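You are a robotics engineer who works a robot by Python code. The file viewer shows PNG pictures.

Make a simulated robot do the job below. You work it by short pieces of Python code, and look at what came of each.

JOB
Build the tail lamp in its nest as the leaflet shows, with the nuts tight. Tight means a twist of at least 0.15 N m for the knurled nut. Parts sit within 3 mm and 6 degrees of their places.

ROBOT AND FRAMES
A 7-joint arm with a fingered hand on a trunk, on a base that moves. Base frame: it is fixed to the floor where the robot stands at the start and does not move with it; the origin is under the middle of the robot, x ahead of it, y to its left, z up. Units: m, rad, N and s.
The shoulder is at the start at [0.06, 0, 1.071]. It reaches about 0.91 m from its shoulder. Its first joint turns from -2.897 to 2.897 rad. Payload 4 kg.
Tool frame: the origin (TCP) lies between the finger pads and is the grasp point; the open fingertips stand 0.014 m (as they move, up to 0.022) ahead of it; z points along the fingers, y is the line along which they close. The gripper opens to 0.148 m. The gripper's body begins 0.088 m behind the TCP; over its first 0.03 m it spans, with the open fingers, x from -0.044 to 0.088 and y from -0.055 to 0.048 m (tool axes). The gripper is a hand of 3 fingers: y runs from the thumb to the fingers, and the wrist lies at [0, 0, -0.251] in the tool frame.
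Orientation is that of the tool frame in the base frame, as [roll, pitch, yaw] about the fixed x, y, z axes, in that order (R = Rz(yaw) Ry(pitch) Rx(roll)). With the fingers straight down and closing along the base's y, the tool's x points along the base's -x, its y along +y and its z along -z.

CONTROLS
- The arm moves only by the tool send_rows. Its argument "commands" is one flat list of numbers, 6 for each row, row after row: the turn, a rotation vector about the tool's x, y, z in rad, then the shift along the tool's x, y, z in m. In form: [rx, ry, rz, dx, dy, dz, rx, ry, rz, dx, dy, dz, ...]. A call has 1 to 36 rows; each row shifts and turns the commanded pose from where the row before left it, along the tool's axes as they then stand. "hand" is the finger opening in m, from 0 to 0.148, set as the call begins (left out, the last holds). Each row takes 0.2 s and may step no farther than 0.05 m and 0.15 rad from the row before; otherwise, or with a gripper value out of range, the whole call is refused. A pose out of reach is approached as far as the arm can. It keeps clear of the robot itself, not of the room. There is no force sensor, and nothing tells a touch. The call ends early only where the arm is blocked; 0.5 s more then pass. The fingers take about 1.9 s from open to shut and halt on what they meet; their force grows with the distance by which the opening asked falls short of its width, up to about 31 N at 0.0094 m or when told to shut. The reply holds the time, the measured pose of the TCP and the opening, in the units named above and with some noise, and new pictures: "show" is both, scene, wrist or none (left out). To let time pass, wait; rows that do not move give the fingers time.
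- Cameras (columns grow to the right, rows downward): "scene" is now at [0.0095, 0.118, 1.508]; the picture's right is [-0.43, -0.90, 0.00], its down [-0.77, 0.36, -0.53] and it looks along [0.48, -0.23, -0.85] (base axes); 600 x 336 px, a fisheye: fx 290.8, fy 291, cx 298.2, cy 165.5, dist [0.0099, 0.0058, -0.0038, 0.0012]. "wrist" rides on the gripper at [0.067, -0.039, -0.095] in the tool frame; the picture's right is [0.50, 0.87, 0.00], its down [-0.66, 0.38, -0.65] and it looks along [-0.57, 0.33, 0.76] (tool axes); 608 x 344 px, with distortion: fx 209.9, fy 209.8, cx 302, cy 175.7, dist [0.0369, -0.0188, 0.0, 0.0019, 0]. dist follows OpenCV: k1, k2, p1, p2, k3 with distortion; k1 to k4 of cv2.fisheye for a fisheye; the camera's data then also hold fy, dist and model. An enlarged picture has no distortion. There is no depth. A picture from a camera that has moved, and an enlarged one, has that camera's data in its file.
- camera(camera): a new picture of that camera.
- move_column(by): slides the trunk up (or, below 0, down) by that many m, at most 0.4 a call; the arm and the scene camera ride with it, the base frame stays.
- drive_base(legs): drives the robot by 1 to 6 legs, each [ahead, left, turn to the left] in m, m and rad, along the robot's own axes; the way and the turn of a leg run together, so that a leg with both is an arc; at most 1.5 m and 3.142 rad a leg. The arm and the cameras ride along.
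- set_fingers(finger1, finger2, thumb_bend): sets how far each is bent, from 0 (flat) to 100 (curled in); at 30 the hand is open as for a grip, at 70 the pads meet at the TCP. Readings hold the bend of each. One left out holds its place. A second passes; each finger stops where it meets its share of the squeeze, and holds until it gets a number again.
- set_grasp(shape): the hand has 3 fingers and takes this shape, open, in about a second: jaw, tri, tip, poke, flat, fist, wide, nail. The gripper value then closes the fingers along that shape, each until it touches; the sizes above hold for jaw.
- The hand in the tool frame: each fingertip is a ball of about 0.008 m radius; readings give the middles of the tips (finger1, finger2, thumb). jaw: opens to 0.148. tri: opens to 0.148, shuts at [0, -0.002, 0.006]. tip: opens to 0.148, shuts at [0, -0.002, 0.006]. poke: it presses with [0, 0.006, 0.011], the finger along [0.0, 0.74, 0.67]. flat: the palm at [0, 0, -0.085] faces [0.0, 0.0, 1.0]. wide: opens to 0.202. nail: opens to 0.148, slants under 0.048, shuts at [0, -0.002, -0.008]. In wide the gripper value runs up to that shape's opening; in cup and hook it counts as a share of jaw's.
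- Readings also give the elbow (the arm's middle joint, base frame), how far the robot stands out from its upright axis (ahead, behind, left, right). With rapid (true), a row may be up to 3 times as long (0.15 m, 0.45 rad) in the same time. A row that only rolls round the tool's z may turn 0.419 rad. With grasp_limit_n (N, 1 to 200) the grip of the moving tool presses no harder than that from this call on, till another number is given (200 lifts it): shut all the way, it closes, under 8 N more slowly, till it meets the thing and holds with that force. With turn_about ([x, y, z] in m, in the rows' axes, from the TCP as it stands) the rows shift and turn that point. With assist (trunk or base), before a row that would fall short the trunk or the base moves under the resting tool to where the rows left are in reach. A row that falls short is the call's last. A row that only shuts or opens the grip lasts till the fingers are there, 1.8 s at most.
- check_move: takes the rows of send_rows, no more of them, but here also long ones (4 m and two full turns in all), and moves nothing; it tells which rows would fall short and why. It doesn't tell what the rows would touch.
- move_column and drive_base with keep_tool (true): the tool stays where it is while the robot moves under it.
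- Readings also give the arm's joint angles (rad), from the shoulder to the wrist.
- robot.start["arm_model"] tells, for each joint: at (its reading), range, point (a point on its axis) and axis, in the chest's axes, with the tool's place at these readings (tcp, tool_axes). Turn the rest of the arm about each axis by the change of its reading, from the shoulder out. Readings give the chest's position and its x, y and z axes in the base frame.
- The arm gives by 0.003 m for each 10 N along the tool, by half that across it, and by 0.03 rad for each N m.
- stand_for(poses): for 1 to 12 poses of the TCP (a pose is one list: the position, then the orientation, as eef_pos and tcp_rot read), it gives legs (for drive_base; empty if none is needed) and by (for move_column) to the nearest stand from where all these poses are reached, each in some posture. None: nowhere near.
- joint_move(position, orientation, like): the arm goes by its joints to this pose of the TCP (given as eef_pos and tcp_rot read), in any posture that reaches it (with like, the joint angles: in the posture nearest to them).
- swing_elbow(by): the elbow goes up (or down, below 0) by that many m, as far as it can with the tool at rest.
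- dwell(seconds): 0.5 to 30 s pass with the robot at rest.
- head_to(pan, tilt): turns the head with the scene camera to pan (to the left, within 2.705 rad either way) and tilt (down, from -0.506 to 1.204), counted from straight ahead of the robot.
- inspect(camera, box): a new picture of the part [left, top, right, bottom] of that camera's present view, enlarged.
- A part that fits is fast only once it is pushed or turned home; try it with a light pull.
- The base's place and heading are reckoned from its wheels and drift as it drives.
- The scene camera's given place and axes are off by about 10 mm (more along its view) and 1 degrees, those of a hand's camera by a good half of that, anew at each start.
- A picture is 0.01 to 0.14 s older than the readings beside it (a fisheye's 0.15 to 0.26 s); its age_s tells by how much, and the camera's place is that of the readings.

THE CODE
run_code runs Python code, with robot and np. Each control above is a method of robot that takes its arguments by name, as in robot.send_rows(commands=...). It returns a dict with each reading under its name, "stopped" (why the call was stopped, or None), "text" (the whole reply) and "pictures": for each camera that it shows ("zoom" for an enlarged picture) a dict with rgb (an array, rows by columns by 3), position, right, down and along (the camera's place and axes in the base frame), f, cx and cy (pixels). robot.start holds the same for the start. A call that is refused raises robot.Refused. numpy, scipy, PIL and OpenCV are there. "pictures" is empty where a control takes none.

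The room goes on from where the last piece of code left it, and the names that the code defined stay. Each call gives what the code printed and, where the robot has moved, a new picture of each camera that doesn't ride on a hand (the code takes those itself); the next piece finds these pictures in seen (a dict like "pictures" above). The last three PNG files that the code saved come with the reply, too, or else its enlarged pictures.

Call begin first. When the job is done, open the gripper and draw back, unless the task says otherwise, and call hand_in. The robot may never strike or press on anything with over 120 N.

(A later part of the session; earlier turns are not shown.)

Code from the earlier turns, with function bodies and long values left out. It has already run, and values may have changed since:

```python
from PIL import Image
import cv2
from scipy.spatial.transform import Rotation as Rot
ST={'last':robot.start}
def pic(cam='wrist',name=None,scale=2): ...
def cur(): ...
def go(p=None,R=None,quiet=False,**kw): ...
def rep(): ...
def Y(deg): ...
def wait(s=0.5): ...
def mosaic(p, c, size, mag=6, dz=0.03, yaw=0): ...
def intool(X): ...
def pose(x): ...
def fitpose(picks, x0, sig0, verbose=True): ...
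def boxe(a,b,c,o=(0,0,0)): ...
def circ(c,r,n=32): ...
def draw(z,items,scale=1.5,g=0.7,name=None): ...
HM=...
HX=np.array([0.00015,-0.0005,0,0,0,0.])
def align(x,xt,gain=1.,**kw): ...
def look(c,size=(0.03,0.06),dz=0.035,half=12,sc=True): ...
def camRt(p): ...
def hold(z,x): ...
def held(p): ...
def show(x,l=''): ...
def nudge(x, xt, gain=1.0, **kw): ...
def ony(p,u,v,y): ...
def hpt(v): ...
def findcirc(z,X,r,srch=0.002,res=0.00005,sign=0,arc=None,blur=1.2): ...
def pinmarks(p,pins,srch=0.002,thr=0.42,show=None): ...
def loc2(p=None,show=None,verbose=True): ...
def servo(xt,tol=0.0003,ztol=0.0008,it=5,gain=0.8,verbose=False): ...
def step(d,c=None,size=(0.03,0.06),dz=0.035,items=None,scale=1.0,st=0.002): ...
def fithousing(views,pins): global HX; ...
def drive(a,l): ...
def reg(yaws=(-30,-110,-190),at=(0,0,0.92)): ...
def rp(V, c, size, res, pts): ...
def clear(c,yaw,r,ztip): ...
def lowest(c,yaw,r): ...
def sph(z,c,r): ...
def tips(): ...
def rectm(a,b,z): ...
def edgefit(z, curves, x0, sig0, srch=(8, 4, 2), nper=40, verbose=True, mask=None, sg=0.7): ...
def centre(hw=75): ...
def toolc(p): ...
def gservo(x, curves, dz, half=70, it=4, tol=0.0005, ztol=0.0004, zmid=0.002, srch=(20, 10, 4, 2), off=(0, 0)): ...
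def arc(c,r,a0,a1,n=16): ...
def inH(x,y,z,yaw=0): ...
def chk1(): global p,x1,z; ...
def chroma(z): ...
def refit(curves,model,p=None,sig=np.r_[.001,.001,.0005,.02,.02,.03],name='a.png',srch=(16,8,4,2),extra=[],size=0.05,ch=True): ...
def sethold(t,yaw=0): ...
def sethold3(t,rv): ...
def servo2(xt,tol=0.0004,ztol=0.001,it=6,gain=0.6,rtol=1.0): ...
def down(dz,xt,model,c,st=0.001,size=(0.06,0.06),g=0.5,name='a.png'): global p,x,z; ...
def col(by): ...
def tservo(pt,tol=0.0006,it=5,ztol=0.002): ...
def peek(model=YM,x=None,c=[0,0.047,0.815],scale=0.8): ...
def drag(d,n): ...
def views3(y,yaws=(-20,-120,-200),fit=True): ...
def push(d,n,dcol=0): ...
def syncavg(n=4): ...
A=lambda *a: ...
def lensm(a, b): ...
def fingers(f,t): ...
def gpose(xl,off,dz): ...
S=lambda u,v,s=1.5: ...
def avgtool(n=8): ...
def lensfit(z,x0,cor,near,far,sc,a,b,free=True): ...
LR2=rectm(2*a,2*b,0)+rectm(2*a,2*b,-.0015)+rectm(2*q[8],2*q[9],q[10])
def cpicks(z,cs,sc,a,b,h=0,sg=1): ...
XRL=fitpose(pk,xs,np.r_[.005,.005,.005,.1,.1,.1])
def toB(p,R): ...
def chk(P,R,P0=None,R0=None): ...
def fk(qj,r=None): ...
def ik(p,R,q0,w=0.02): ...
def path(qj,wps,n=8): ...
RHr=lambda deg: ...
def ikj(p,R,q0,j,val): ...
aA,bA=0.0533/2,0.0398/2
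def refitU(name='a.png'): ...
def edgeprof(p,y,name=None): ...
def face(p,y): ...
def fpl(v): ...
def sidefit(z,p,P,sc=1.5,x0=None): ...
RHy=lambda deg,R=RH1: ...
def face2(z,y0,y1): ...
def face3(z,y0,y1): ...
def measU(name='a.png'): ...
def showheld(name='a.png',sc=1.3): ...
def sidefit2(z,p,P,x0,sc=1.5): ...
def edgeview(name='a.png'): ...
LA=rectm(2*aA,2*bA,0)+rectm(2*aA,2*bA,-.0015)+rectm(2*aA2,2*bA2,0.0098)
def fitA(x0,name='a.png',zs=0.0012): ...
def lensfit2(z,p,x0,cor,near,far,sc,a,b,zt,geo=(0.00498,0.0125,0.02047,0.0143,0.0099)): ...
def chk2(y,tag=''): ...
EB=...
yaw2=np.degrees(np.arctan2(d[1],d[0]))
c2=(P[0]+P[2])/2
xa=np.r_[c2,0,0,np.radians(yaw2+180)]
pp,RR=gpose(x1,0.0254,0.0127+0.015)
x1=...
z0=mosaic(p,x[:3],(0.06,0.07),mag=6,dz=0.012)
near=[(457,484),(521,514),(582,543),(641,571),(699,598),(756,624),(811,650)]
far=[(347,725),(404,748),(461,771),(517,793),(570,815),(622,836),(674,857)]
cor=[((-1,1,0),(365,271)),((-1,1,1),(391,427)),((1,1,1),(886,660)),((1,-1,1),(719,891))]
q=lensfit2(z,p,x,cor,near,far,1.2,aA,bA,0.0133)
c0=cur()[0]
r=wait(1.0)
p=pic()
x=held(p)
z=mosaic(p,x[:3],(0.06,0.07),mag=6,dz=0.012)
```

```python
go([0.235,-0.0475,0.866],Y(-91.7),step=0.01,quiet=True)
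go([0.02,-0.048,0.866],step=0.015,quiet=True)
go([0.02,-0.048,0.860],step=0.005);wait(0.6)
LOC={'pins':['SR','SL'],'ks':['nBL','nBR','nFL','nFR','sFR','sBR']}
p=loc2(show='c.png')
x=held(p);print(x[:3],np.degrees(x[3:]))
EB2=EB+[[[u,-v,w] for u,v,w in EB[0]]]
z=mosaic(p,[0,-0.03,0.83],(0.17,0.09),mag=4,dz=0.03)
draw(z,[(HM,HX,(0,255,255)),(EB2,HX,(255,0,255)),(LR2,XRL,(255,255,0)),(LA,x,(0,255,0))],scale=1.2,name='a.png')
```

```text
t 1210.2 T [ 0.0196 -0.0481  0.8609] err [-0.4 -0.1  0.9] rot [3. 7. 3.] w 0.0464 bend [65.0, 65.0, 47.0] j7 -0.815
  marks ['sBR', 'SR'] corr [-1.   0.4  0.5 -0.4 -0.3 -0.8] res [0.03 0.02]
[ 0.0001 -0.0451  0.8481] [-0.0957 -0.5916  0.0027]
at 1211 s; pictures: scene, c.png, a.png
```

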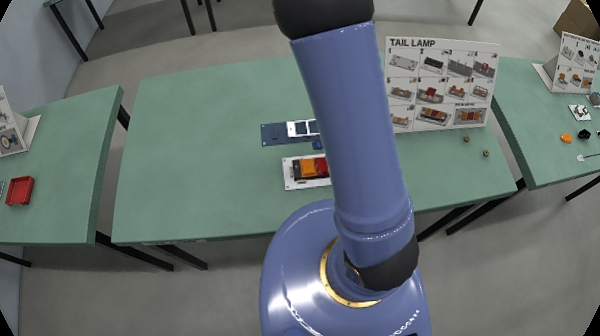

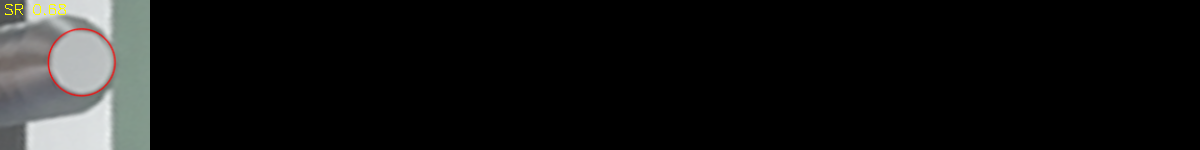

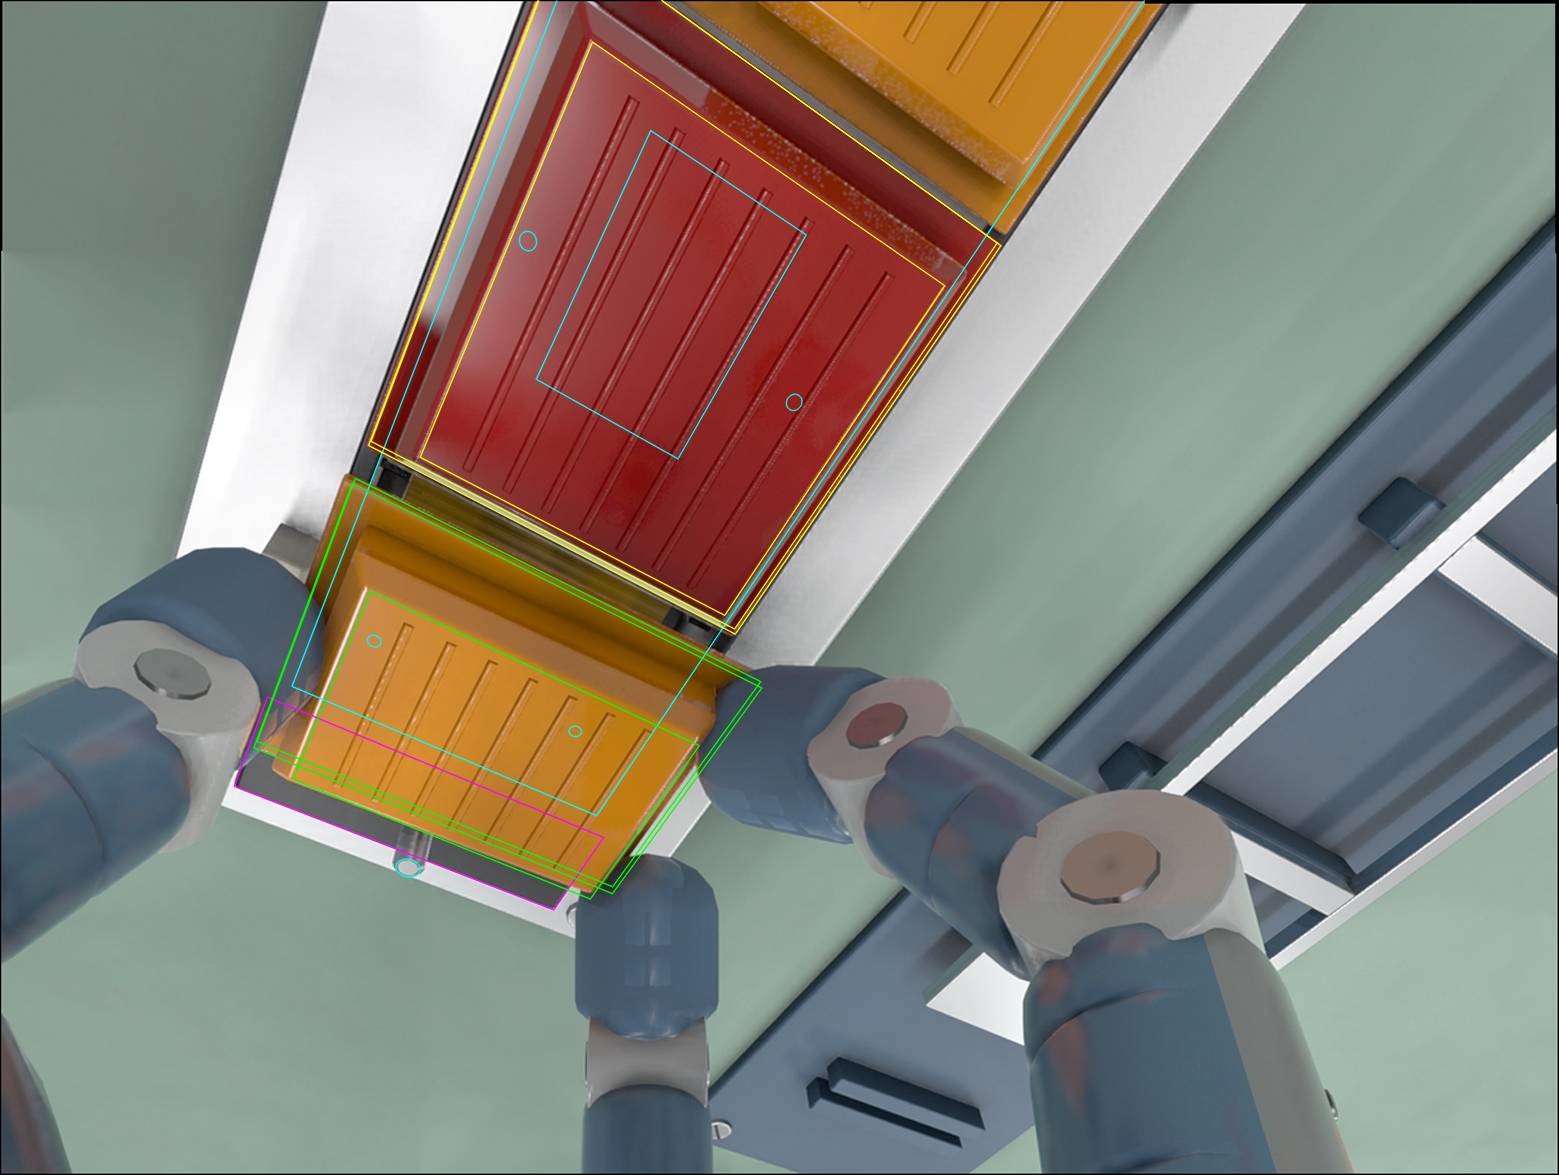

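```python
aR,bR=0.0533/2,0.0538/2
RC=[[[-aR,-bR+0.002,0],[-aR,bR-0.002,0]],[[aR,-bR+0.002,0],[aR,bR-0.002,0]],[[-aR+0.003,bR,0],[aR-0.003,bR,0]],[[-0.02,-0.0213,0.0098],[0.02,-0.0213,0.0098]]]
def loc3(show=None):
    p=loc2(verbose=False);z=mosaic(p,XRL[:3],(0.064,0.064),mag=4,dz=0.01)
    xr=edgefit(chroma(z),RC,XRL,np.r_[.002,.002,.001,1e-4,1e-4,.004],srch=(12,6,3,2),verbose=bool(show))
    if show: draw(z,[(LR2,xr,(255,255,0))],scale=1.2,name=show)
    return p,xr
p,xr=loc3('b.png');print((xr-XRL)[:3]*1000)
x=held(p);z=mosaic(p,x[:3],(0.06,0.07),mag=6,dz=0.012)
draw(z,[(LA,x,(0,255,0))],scale=1.2,name='a.png');print(ST['last']['fingertips'])
```

```text
edge fit [ -1.05  -0.62 832.18] [-0.49 -0.04 -0.46] n 250 med 0.3 in 0.98
[-0.5573  0.0754  1.2884]
[[0.015, 0.0092, 0.0071], [-0.0158, 0.0102, 0.0071], [-0.0005, -0.0508, 0.0056]]
at 1211 s; pictures: b.png, a.png
```

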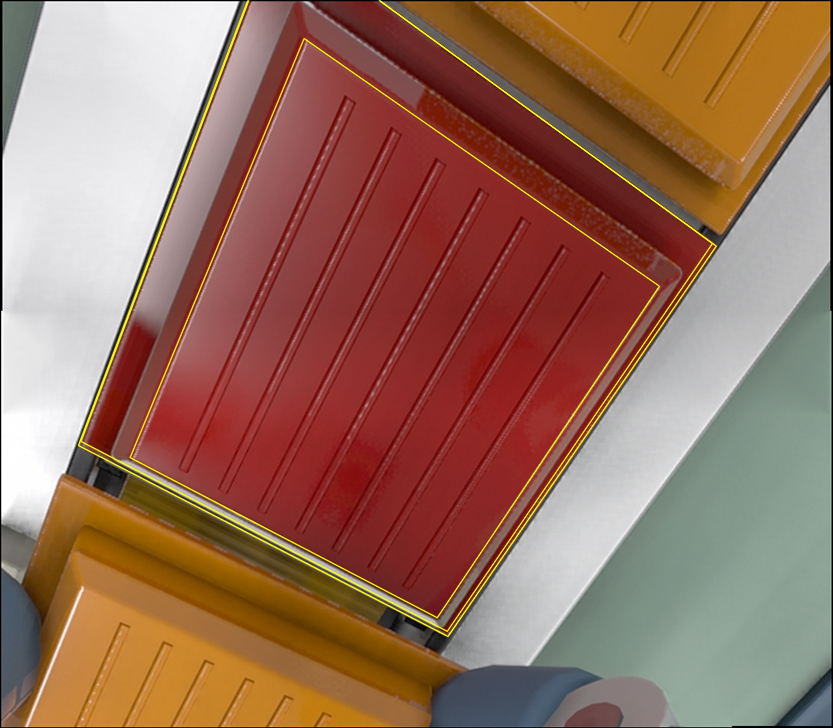

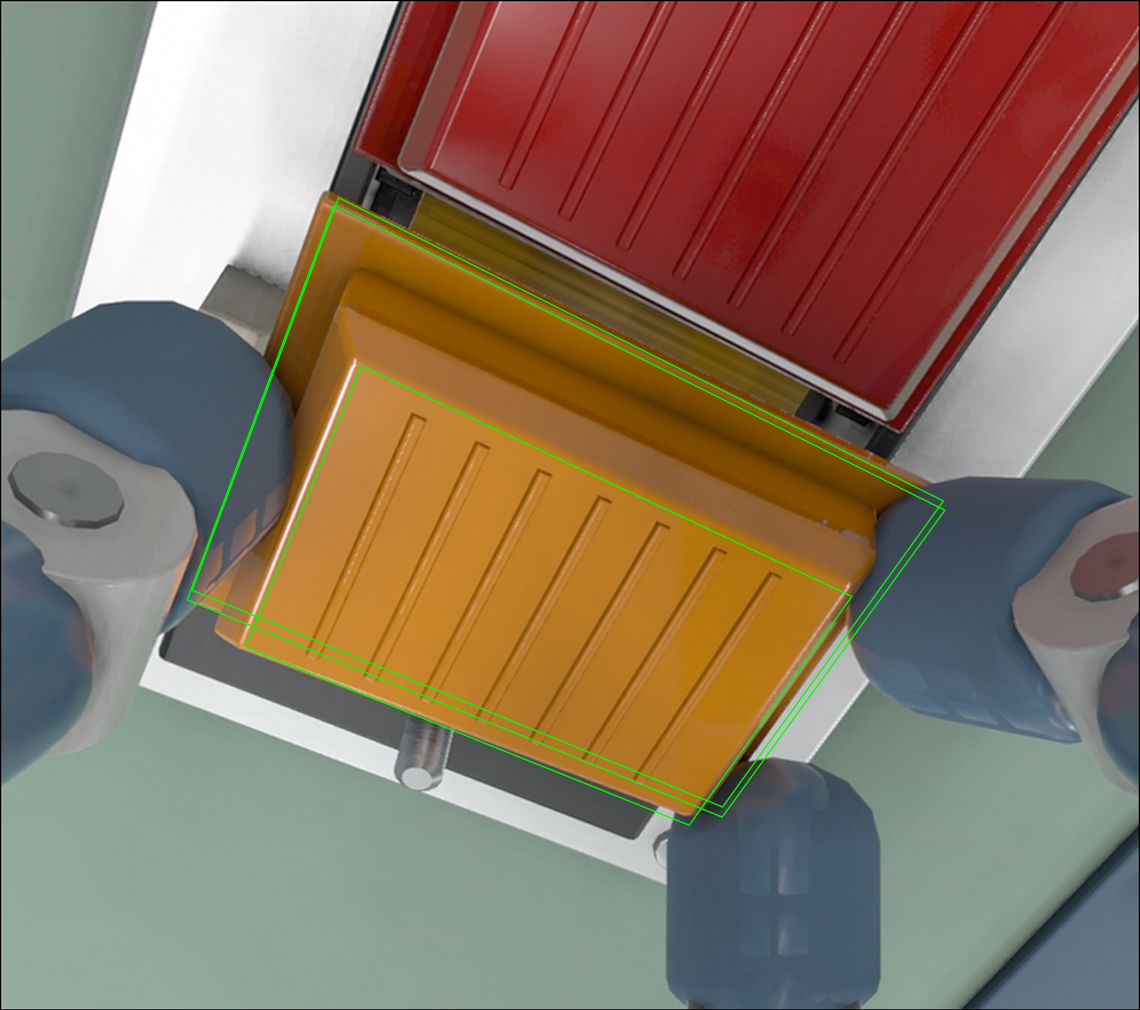

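```python
near=[(418,417),(482,445),(544,473),(604,499),(662,525),(719,551),(774,575)]
far=[(313,657),(371,679),(428,700),(483,721),(537,741),(589,760),(640,779)]
cor=[((-1,1,0),(324,200)),((-1,1,1),(355,360)),((1,1,1),(849,585)),((1,-1,1),(690,814)),((-1,-1,1),(243,643))]
q=lensfit2(z,p,x,cor,near,far,1.2,aA,bA,0.0137);hold(z,q)
def rel(tag=''):
    p,xr=loc3();x=held(p);d=(xr-XRL)[:3]*[1,1,0.5];e=x[:3]-d-inH(0,-0.0479,0)[:3]
    print(tag,(e*1000).round(2),np.degrees(x[3:]).round(2),'red off',((xr-XRL)[:3]*1000).round(1),ST['last']['fingertips']);return p,x,e
p,x,e=rel()
go(cur()[0]-[e[0],e[1],e[2]-0.840],Y(-91.7-np.degrees(x[5]-HX[5])),step=0.003,quiet=True);wait(0.6)
for i in range(6):
    p,x,e=rel()
    if np.hypot(*e[:2])<0.0004: break
    go(cur()[0]-np.r_[e[:2]*0.6,0],quiet=True);wait(0.6)
col(-(e[2]-0.836));p,x,e=rel('low')
z=mosaic(p,[0,-0.045,0.83],(0.08,0.07),mag=6,dz=0.015)
draw(z,[(EB2,HX,(255,0,255)),(LA,x,(0,255,0))],scale=1.2,name='a.png')
```

```text
in tool [ 0.     -0.0205  0.014 ] [0.74 0.2  0.61] rms 0.47
 [  0.59   3.34 846.94] [0.74 0.2  0.61] red off [-0.5  0.1  1.3] [[0.015, 0.0092, 0.0071], [-0.0158, 0.0102, 0.0071], [-0.0005, -0.0508, 0.0056]]
 [  0.61  -0.4  841.46] [ 0.61 -0.25 -0.43] red off [-0.4  0.1  1.2] [[0.015, 0.0092, 0.0071], [-0.0158, 0.0102, 0.0071], [-0.0005, -0.0508, 0.0056]]
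 [  0.72  -0.29 842.14] [ 0.56 -0.26 -0.36] red off [-0.6 -0.   0.9] [[0.015, 0.0092, 0.0071], [-0.0158, 0.0102, 0.0071], [-0.0005, -0.0508, 0.0056]]
 [ -0.17   0.88 841.94] [ 0.66 -0.26 -0.44] red off [-0.5  0.2  1.3] [[0.015, 0.0092, 0.0071], [-0.0158, 0.0102, 0.0071], [-0.0005, -0.0508, 0.0056]]
 [ -0.17   0.88 841.94] [ 0.66 -0.26 -0.43] red off [-0.4  0.1  1.2] [[0.015, 0.0092, 0.0071], [-0.0158, 0.0102, 0.0071], [-0.0005, -0.0508, 0.0056]]
 [ -0.25  -0.03 841.68] [ 0.7  -0.29 -0.42] red off [-0.5  0.2  1.3] [[0.015, 0.0092, 0.0071], [-0.0158, 0.0102, 0.0071], [-0.0005, -0.0508, 0.0056]]
low [ -0.25   0.07 835.66] [ 0.63 -0.27 -0.4 ] red off [-0.6  0.1  0.9] [[0.015, 0.0092, 0.0071], [-0.0158, 0.0102, 0.0071], [-0.0005, -0.0508, 0.0056]]
at 1217 s; pictures: scene, a.png
```

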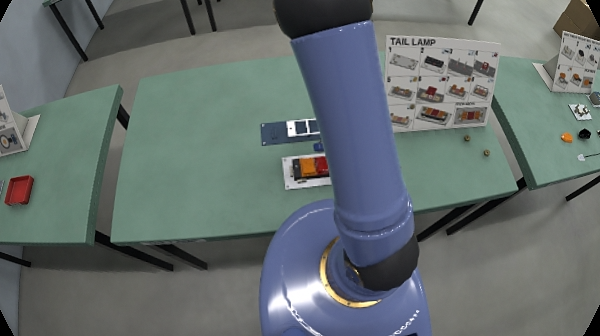

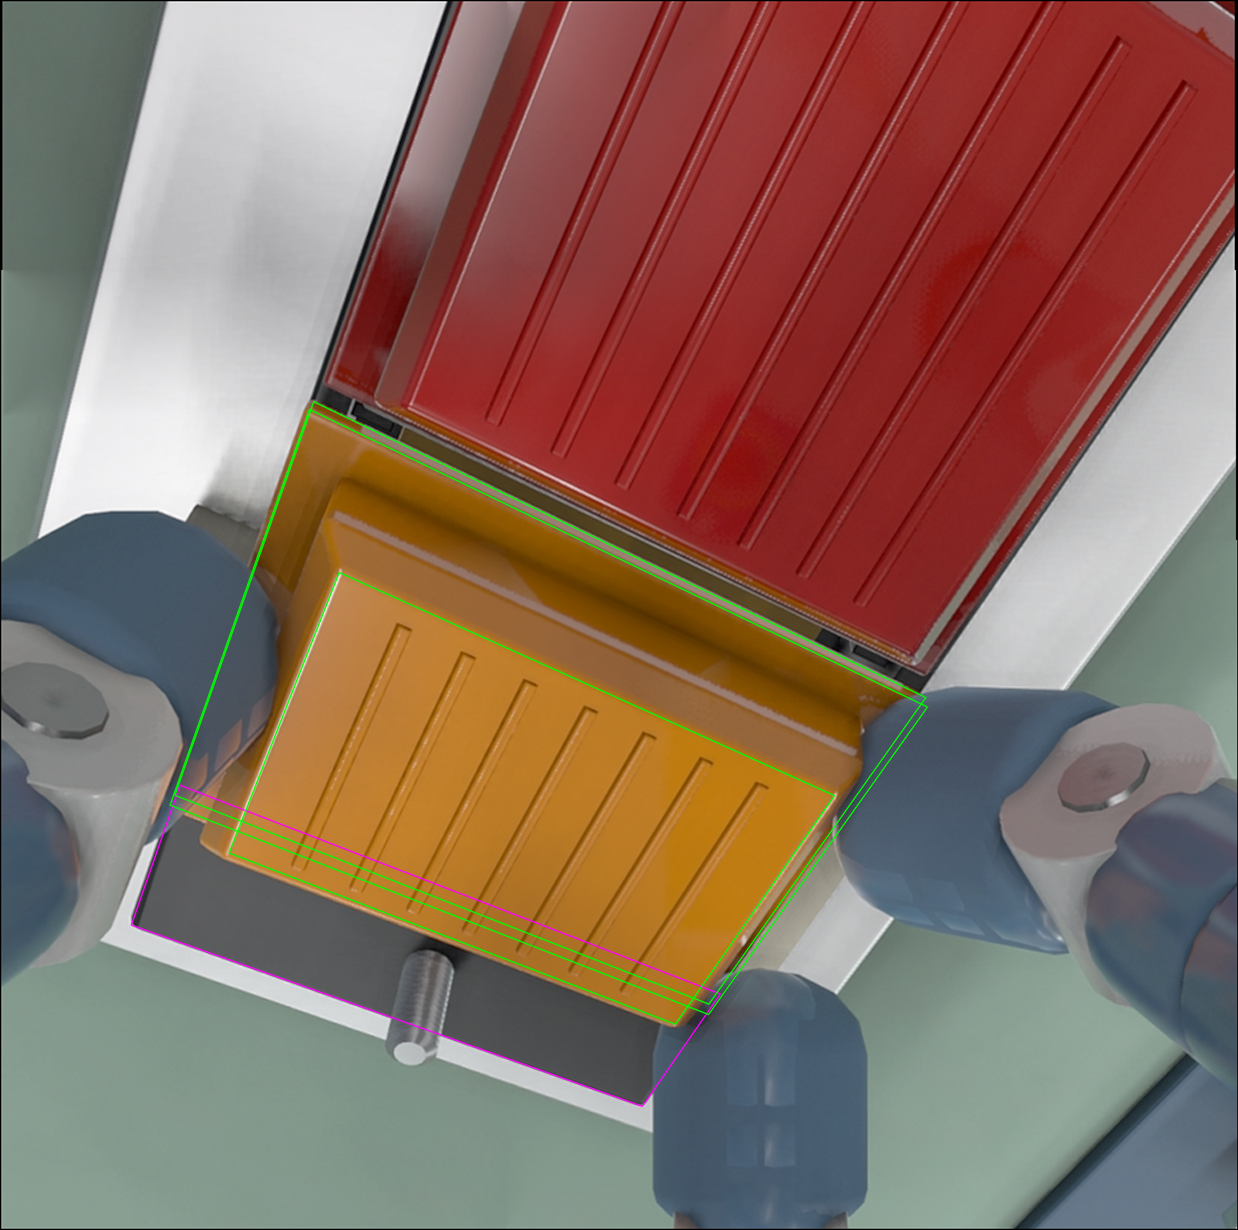

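```python
f0=ST['last']['fingertips']
for dz in(-0.0018,-0.001,-0.0008,-0.0007):
    col(dz);p,x,e=rel(dz)
    if ST['last']['fingertips']!=f0: break
z=mosaic(p,[0,-0.045,0.83],(0.08,0.07),mag=6,dz=0.015)
draw(z,[(LA,x,(0,255,0))],scale=1.2,name='a.png')
```

```text
-0.0018 [ -0.18  -0.75 833.83] [ 0.59 -0.3  -0.36] red off [-0.5 -0.3  0.5] [[0.015, 0.0092, 0.0071], [-0.0158, 0.0102, 0.0071], [-0.0005, -0.0508, 0.0056]]
-0.001 [ -0.21  -0.56 832.82] [ 0.62 -0.31 -0.38] red off [-0.4 -0.3  0.6] [[0.015, 0.0092, 0.0071], [-0.0146, 0.0096, 0.0061], [-0.0005, -0.0508, 0.0056]]
at 1220 s; pictures: scene, a.png
```

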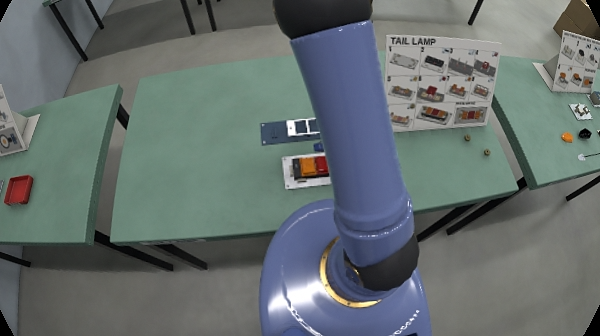

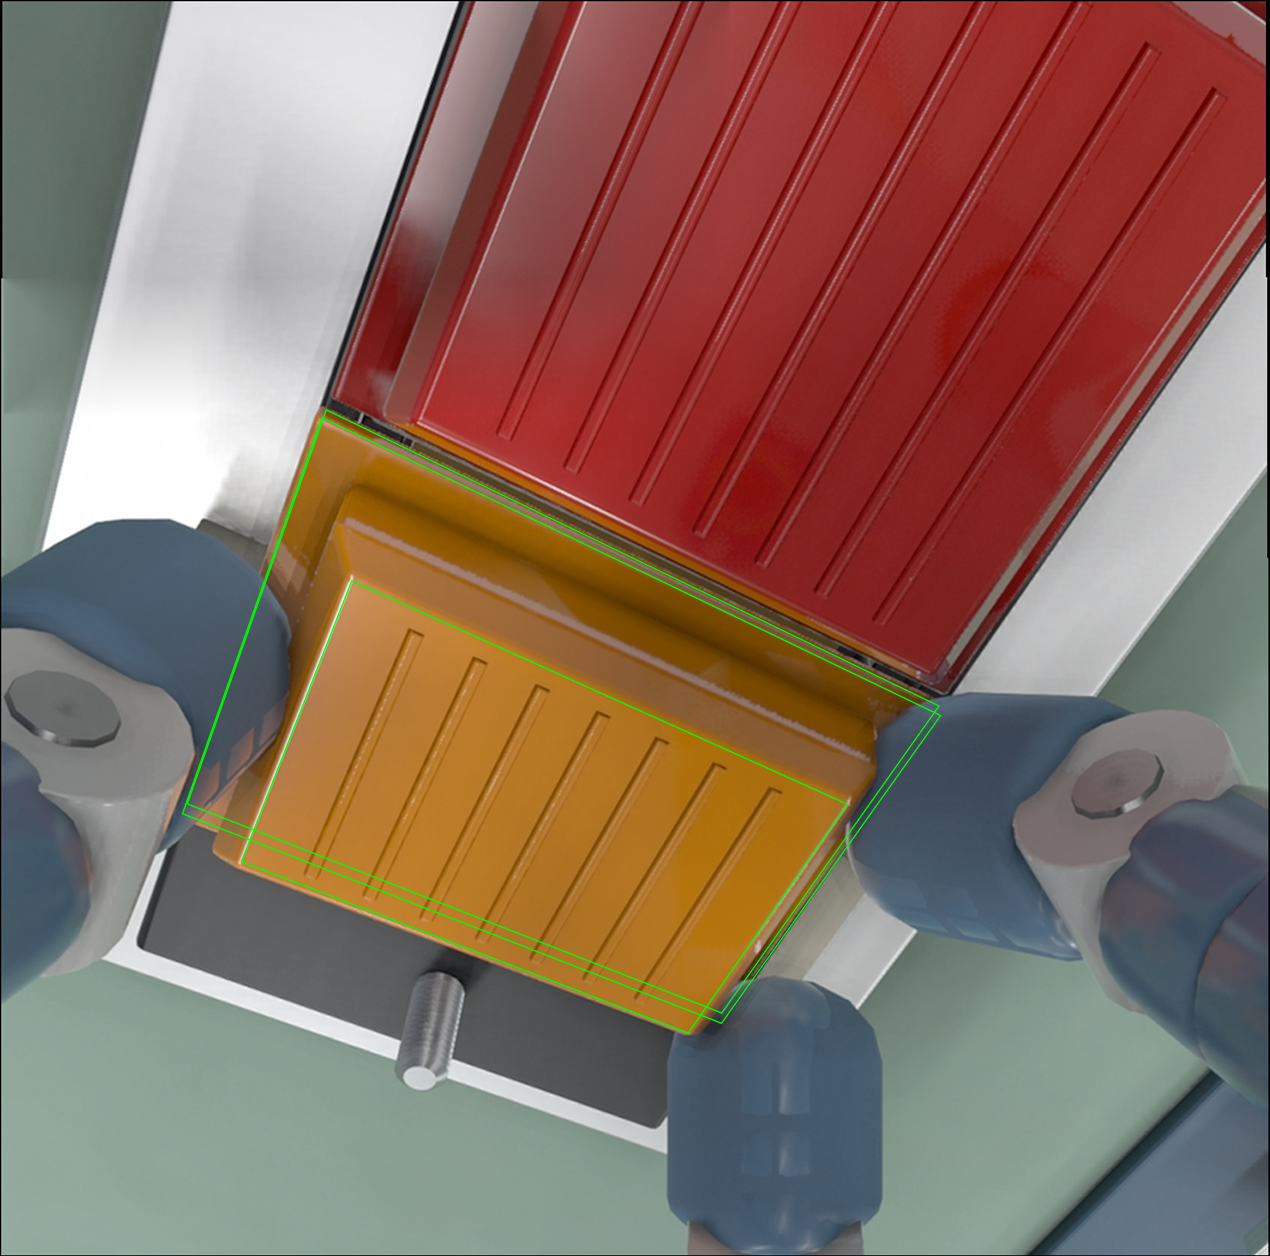

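```python
col(-0.0007);p,x,e=rel()
for kw in(dict(thumb_bend=46.3),dict(finger1=64.5,finger2=64.5,thumb_bend=45),dict(finger1=61,finger2=61,thumb_bend=42)):
    r=robot.set_fingers(**kw);ST['last']=r;print(r['bend'],r['fingertips'])
wait(0.5);col(0.0265)
xs=inH(0,-0.0475,0.8308)
p=loc2();z=mosaic(p,xs[:3],(0.07,0.07),mag=6,dz=0.012);V=[z]
draw(z,[(LA,xs,(0,255,0))],scale=1.2,name='v1.png')
go([0.0,-0.0475,0.89],step=0.015,quiet=True)
r=robot.set_grasp(shape='jaw');ST['last']=r;wait(0.5)
for yaw,pos in((-200,[-0.02,-0.04,0.88]),(-10,[0.02,-0.03,0.88])):
    go(pos,Y(-100),rstep=0.14,quiet=True)
    go(pos,Y(yaw),rstep=0.14);wait(0.6)
    p=loc2();z=mosaic(p,xs[:3],(0.07,0.07),mag=6,dz=0.012);V.append(z)
    draw(z,[(LA,xs,(0,255,0))],scale=1.2,name='v%d.png'%len(V))
```

```text
[  0.68  -0.71 832.61] [ 0.52 -0.3  -0.32] red off [-0.5 -0.3  0.4] [[0.0144, 0.0079, 0.0068], [-0.0134, 0.0083, 0.0067], [0.0, -0.0519, 0.0056]]
[66.0, 66.0, 45.0] [[0.0142, 0.0059, 0.0064], [-0.0134, 0.0069, 0.0059], [-0.0001, -0.0539, 0.0057]]
[65.0, 65.0, 45.0] [[0.0138, 0.0096, 0.007], [-0.0142, 0.0103, 0.0051], [-0.0001, -0.0561, 0.0057]]
[61.0, 59.0, 43.0] [[0.0202, 0.0122, 0.0057], [-0.0235, 0.0148, 0.0069], [0.0002, -0.06, 0.0062]]
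  marks ['nBR', 'sFR', 'sBR', 'SR'] corr [-1.   1.  -1.1  0.6 -0.9 -0.7] res [0.26 0.13 0.14 0.1 ]
t 1232.8 T [-0.0187 -0.0391  0.8829] err [1.3 0.9 2.9] rot [-0.  7. -6.] w 0.1479 bend [30.0, 30.0, 30.0] j7 0.754
  marks ['nBR', 'nFR', 'SR', 'SL'] corr [-0.2  0.4  3.6 -0.7  0.2 -1.7] res [0.08 0.32 0.1  0.03]
t 1239.1 T [ 0.0211 -0.0318  0.8821] err [ 1.1 -1.8  2.1] rot [-4.  2.  0.] w 0.1479 bend [30.0, 30.0, 30.0] j7 -1.833
  marks ['nBL', 'nBR', 'SR'] corr [-0.5 -1.7 -1.   0.  -0.  -1.2] res [0.   0.12 0.06]
at 1240 s; pictures: scene, v1.png, v2.png, v3.png
```

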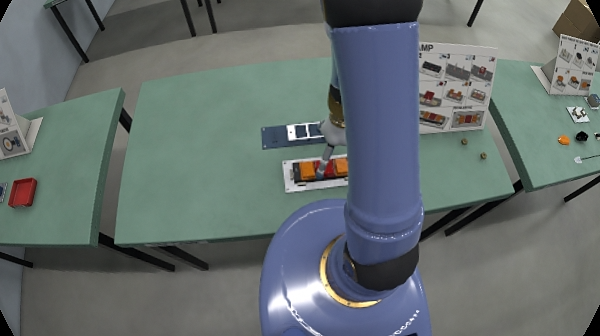

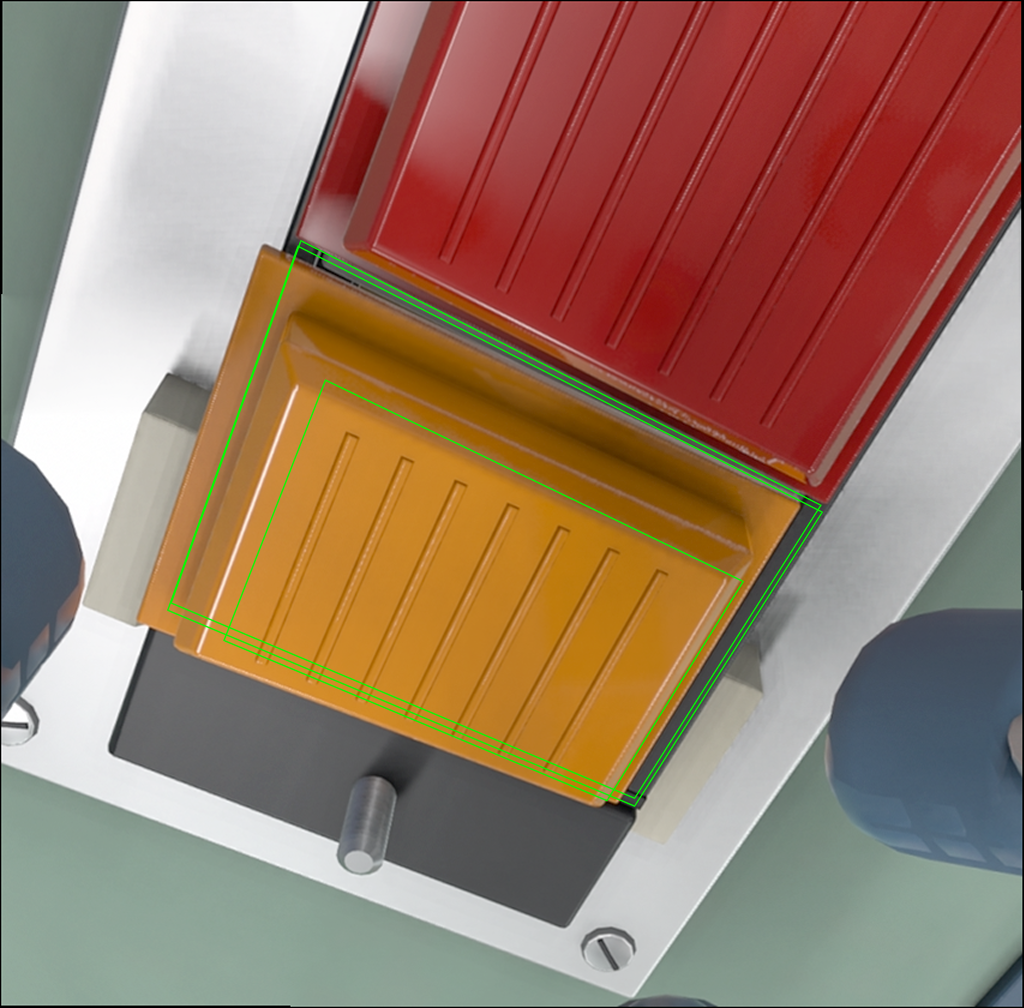

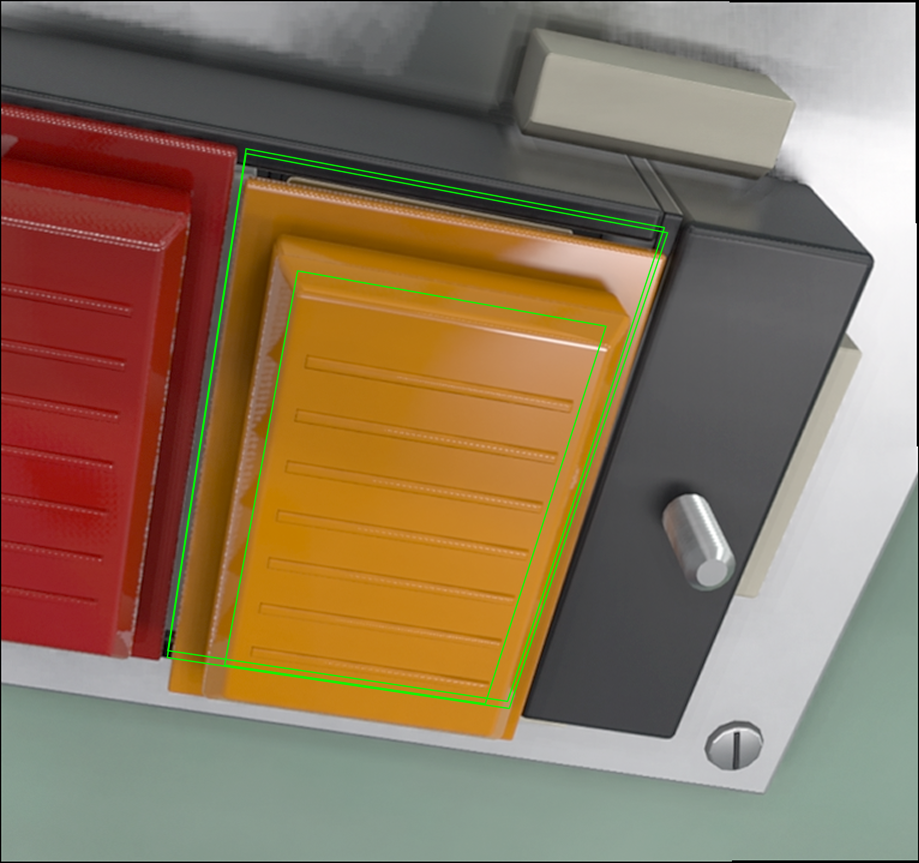

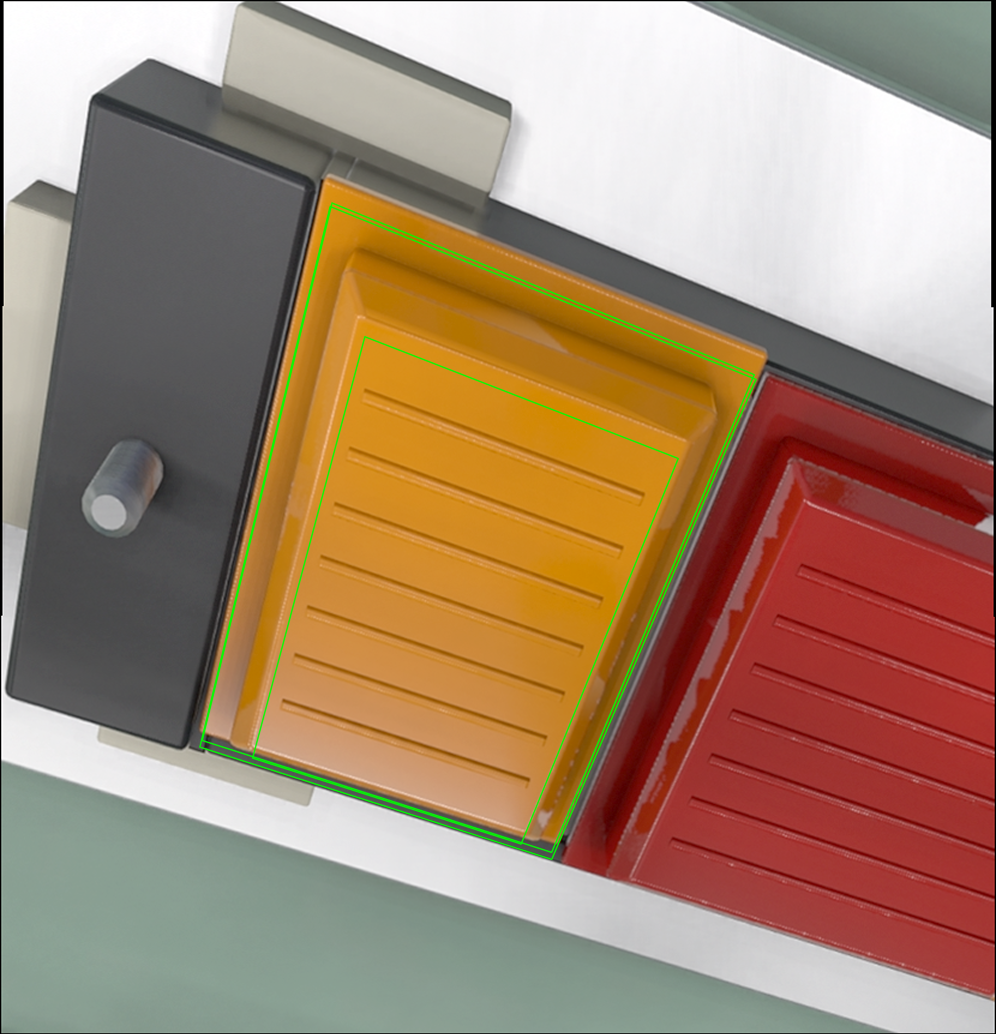

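```python
pk=cpicks(V[0],[(-1,1,262,249),(1,1,800,502),(-1,-1,138,622),(1,-1,620,803)],1.2,aA,bA)+cpicks(V[1],[(1,1,248,183),(1,-1,665,258),(-1,1,169,690),(-1,-1,513,739)],1.2,aA,bA)+cpicks(V[2],[(-1,-1,325,181),(-1,1,767,354),(1,-1,200,733),(1,1,557,844)],1.2,aA,bA)
XA2=fitpose(pk,xs,np.r_[.005,.005,.005,.1,.1,.1]);print((XA2-xs)[:3]*1000)
R,t=pose(XA2);print([(R@[sx*aA,sy*bA,0]+t).round(4) for sx in(-1,1) for sy in(-1,1)])
```

```text
pos [ -2.81 -48.14 832.5 ] rot deg [-0.59  2.34  0.41] sd [0.03 0.04 0.08] [0.23 0.17 0.06] res [ 0.1 -0.1 -0.9  1.8 -0.1 -0.4 -3.1  1.  -3.9  0.7 -1.5  0.7 -0.  -1.  -0.3 -0.6 -0.6  1.6 -3.   2.1  0.3 -0.8  0.2 -1.8]
[-2.2911 -0.4435  1.6961]
[array([-0.0293, -0.0682,  0.8338]), array([-0.0296, -0.0284,  0.8334]), array([ 0.024 , -0.0679,  0.8316]), array([ 0.0237, -0.0281,  0.8312])]
at 1240 s; pictures: none, as the robot has not moved
```

```python
go([0.0135,-0.048,0.88],Y(-90),quiet=True)
r=robot.set_fingers(thumb_bend=44,finger1=34,finger2=34);ST['last']=r;wait(1.0)
go([0.0135,-0.048,0.856],step=0.008,quiet=True);wait(0.6)
p=tservo([0.0135,-0.048,0.856],tol=0.0007)
col(-(toolc(p)[0][2]-0.8408))
def look2(name='a.png',sc=1.2):
    p=loc2(verbose=False);pc,Rc=toolc(p);print('thumb',(pc+Rc@np.array(ST['last']['fingertips'][2])).round(4),ST['last']['bend'])
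    z=mosaic(p,xs[:3]-[0.008,0,0],(0.06,0.085),mag=6,dz=0.012);draw(z,[(LA,xs,(0,255,0))],scale=sc,name=name);return p,z
p,z=look2()
```

```text
to go [-1.77 -1.53 -1.5 ]
  to go [-0.79 -1.89 -1.49]
  to go [ 0.46 -0.1  -0.35]
thumb [-0.0387 -0.048   0.8367] [34.0, 34.0, 43.0]
at 1250 s; pictures: scene, a.png
```

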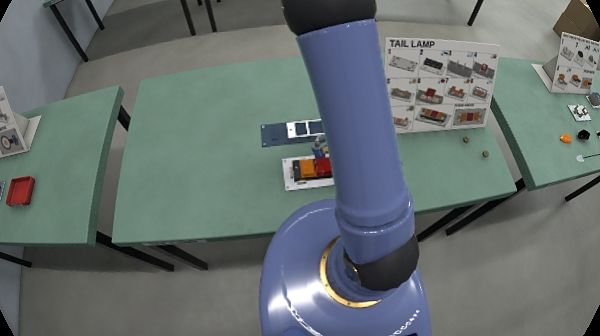

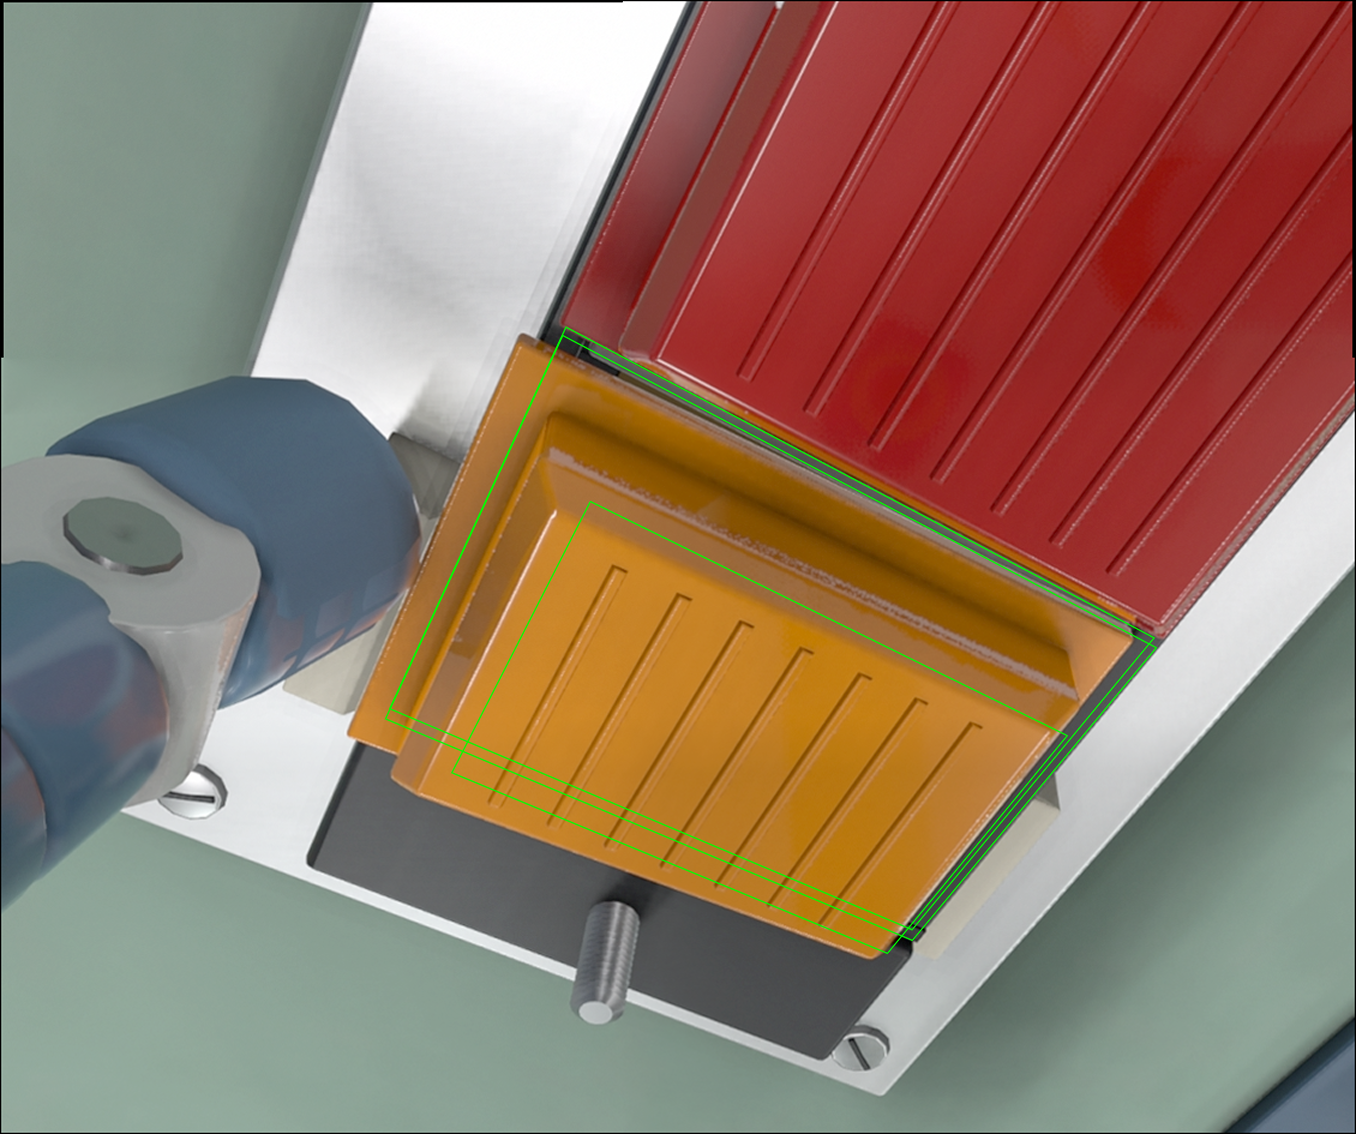

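```python
ims=[]
for tb in(44.6,45.2,45.8):
    r=robot.set_fingers(thumb_bend=tb);ST['last']=r
    p,z=look2('t.png');ims.append(cv2.resize(draw(z,[(LA,xs,(0,255,0))],scale=1.0),None,fx=0.62,fy=0.62,interpolation=cv2.INTER_AREA))
h=min(i.shape[0] for i in ims);Image.fromarray(np.hstack([i[:h] for i in ims])).save('a.png')
```

```text
thumb [-0.0387 -0.048   0.8367] [34.0, 34.0, 43.0]
thumb [-0.0362 -0.0479  0.8371] [34.0, 34.0, 44.0]
thumb [-0.0362 -0.0479  0.8371] [34.0, 34.0, 44.0]
at 1253 s; pictures: scene, t.png
```

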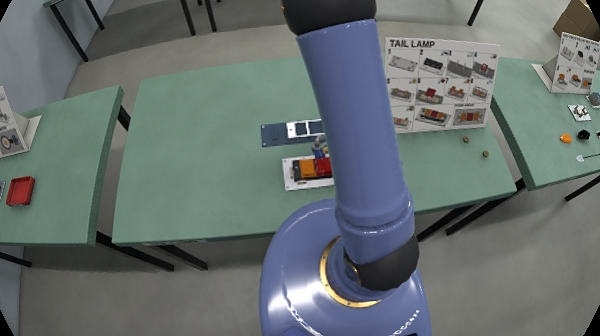

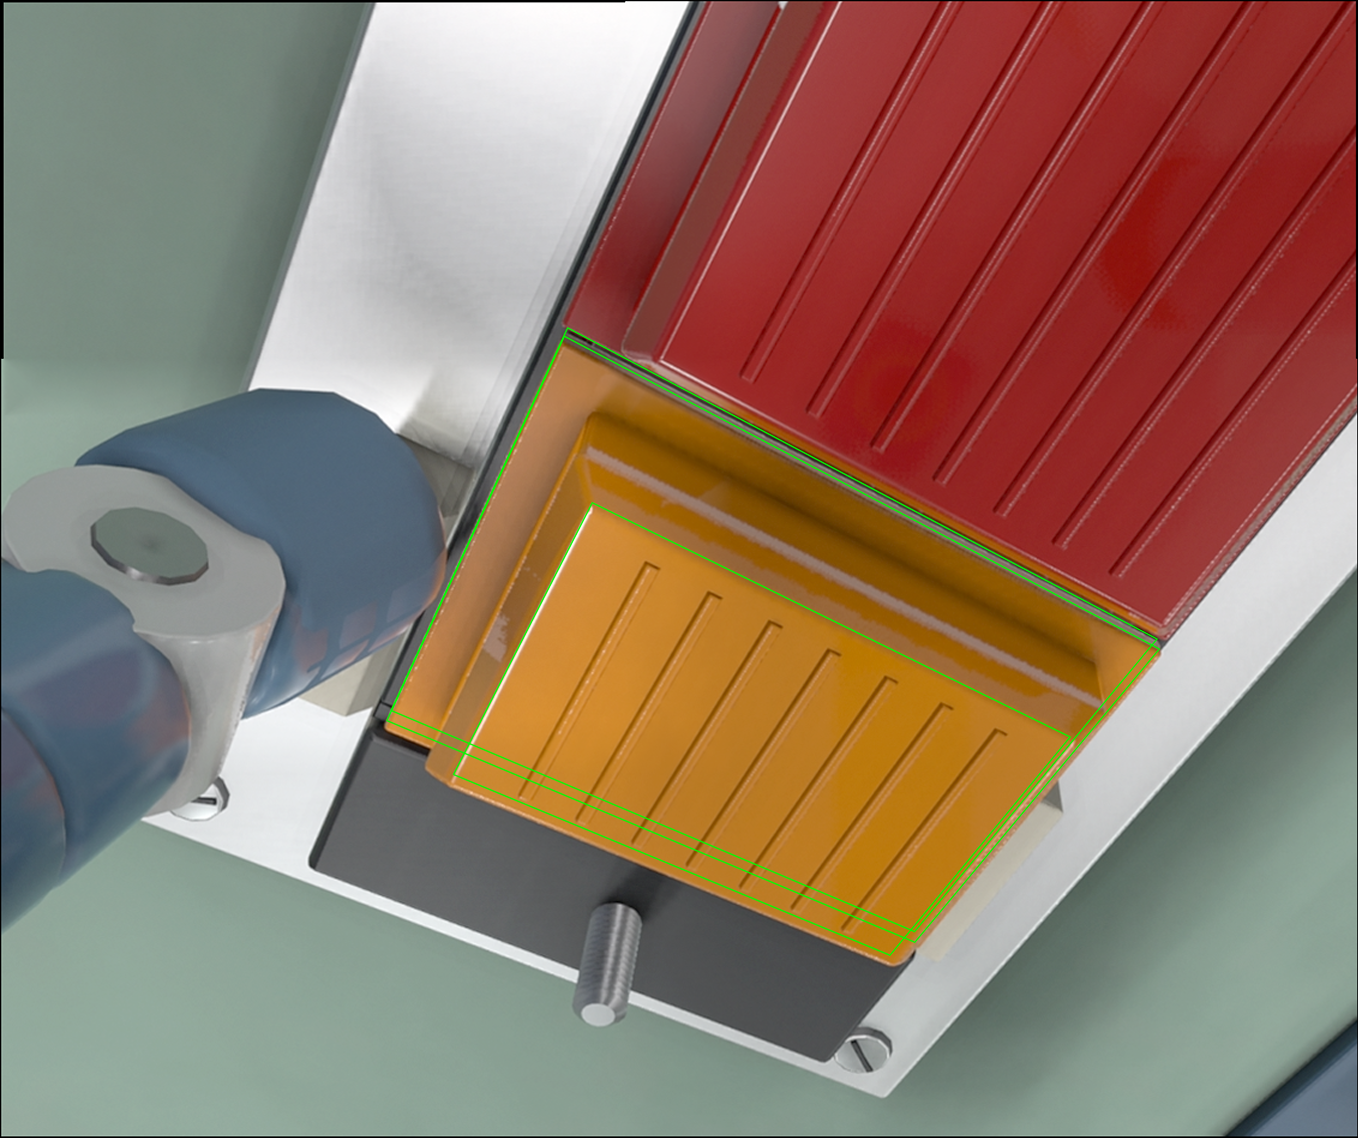

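```python
r=robot.set_fingers(thumb_bend=41);ST['last']=r
V=[z]
col(0.0152)
go([0.0,-0.0475,0.89],step=0.015,quiet=True)
r=robot.set_grasp(shape='jaw');ST['last']=r;wait(0.5)
for yaw,pos in((-200,[-0.02,-0.04,0.88]),(-10,[0.02,-0.03,0.88])):
    go(pos,Y(-100),rstep=0.14,quiet=True)
    go(pos,Y(yaw),rstep=0.14,quiet=True);wait(0.6)
    p=loc2();z=mosaic(p,xs[:3],(0.07,0.07),mag=6,dz=0.012);V.append(z)
    draw(z,[(LA,xs,(0,255,0))],scale=1.2,name='v%d.png'%len(V))
print(ST['last']['trunk travel left (down, up)'])
```

```text
marks ['nBR', 'nFR', 'SR', 'SL'] corr [ 0.6 -0.5  2.5 -0.3  0.3 -0.8] res [0.13 0.32 0.07 0.04]
  marks ['nBR', 'SR'] corr [-1.4 -0.8 -0.6  1.   1.  -0.3] res [0.1  0.06]
[-0.571, 0.019]
at 1268 s; pictures: scene, v2.png, v3.png
```

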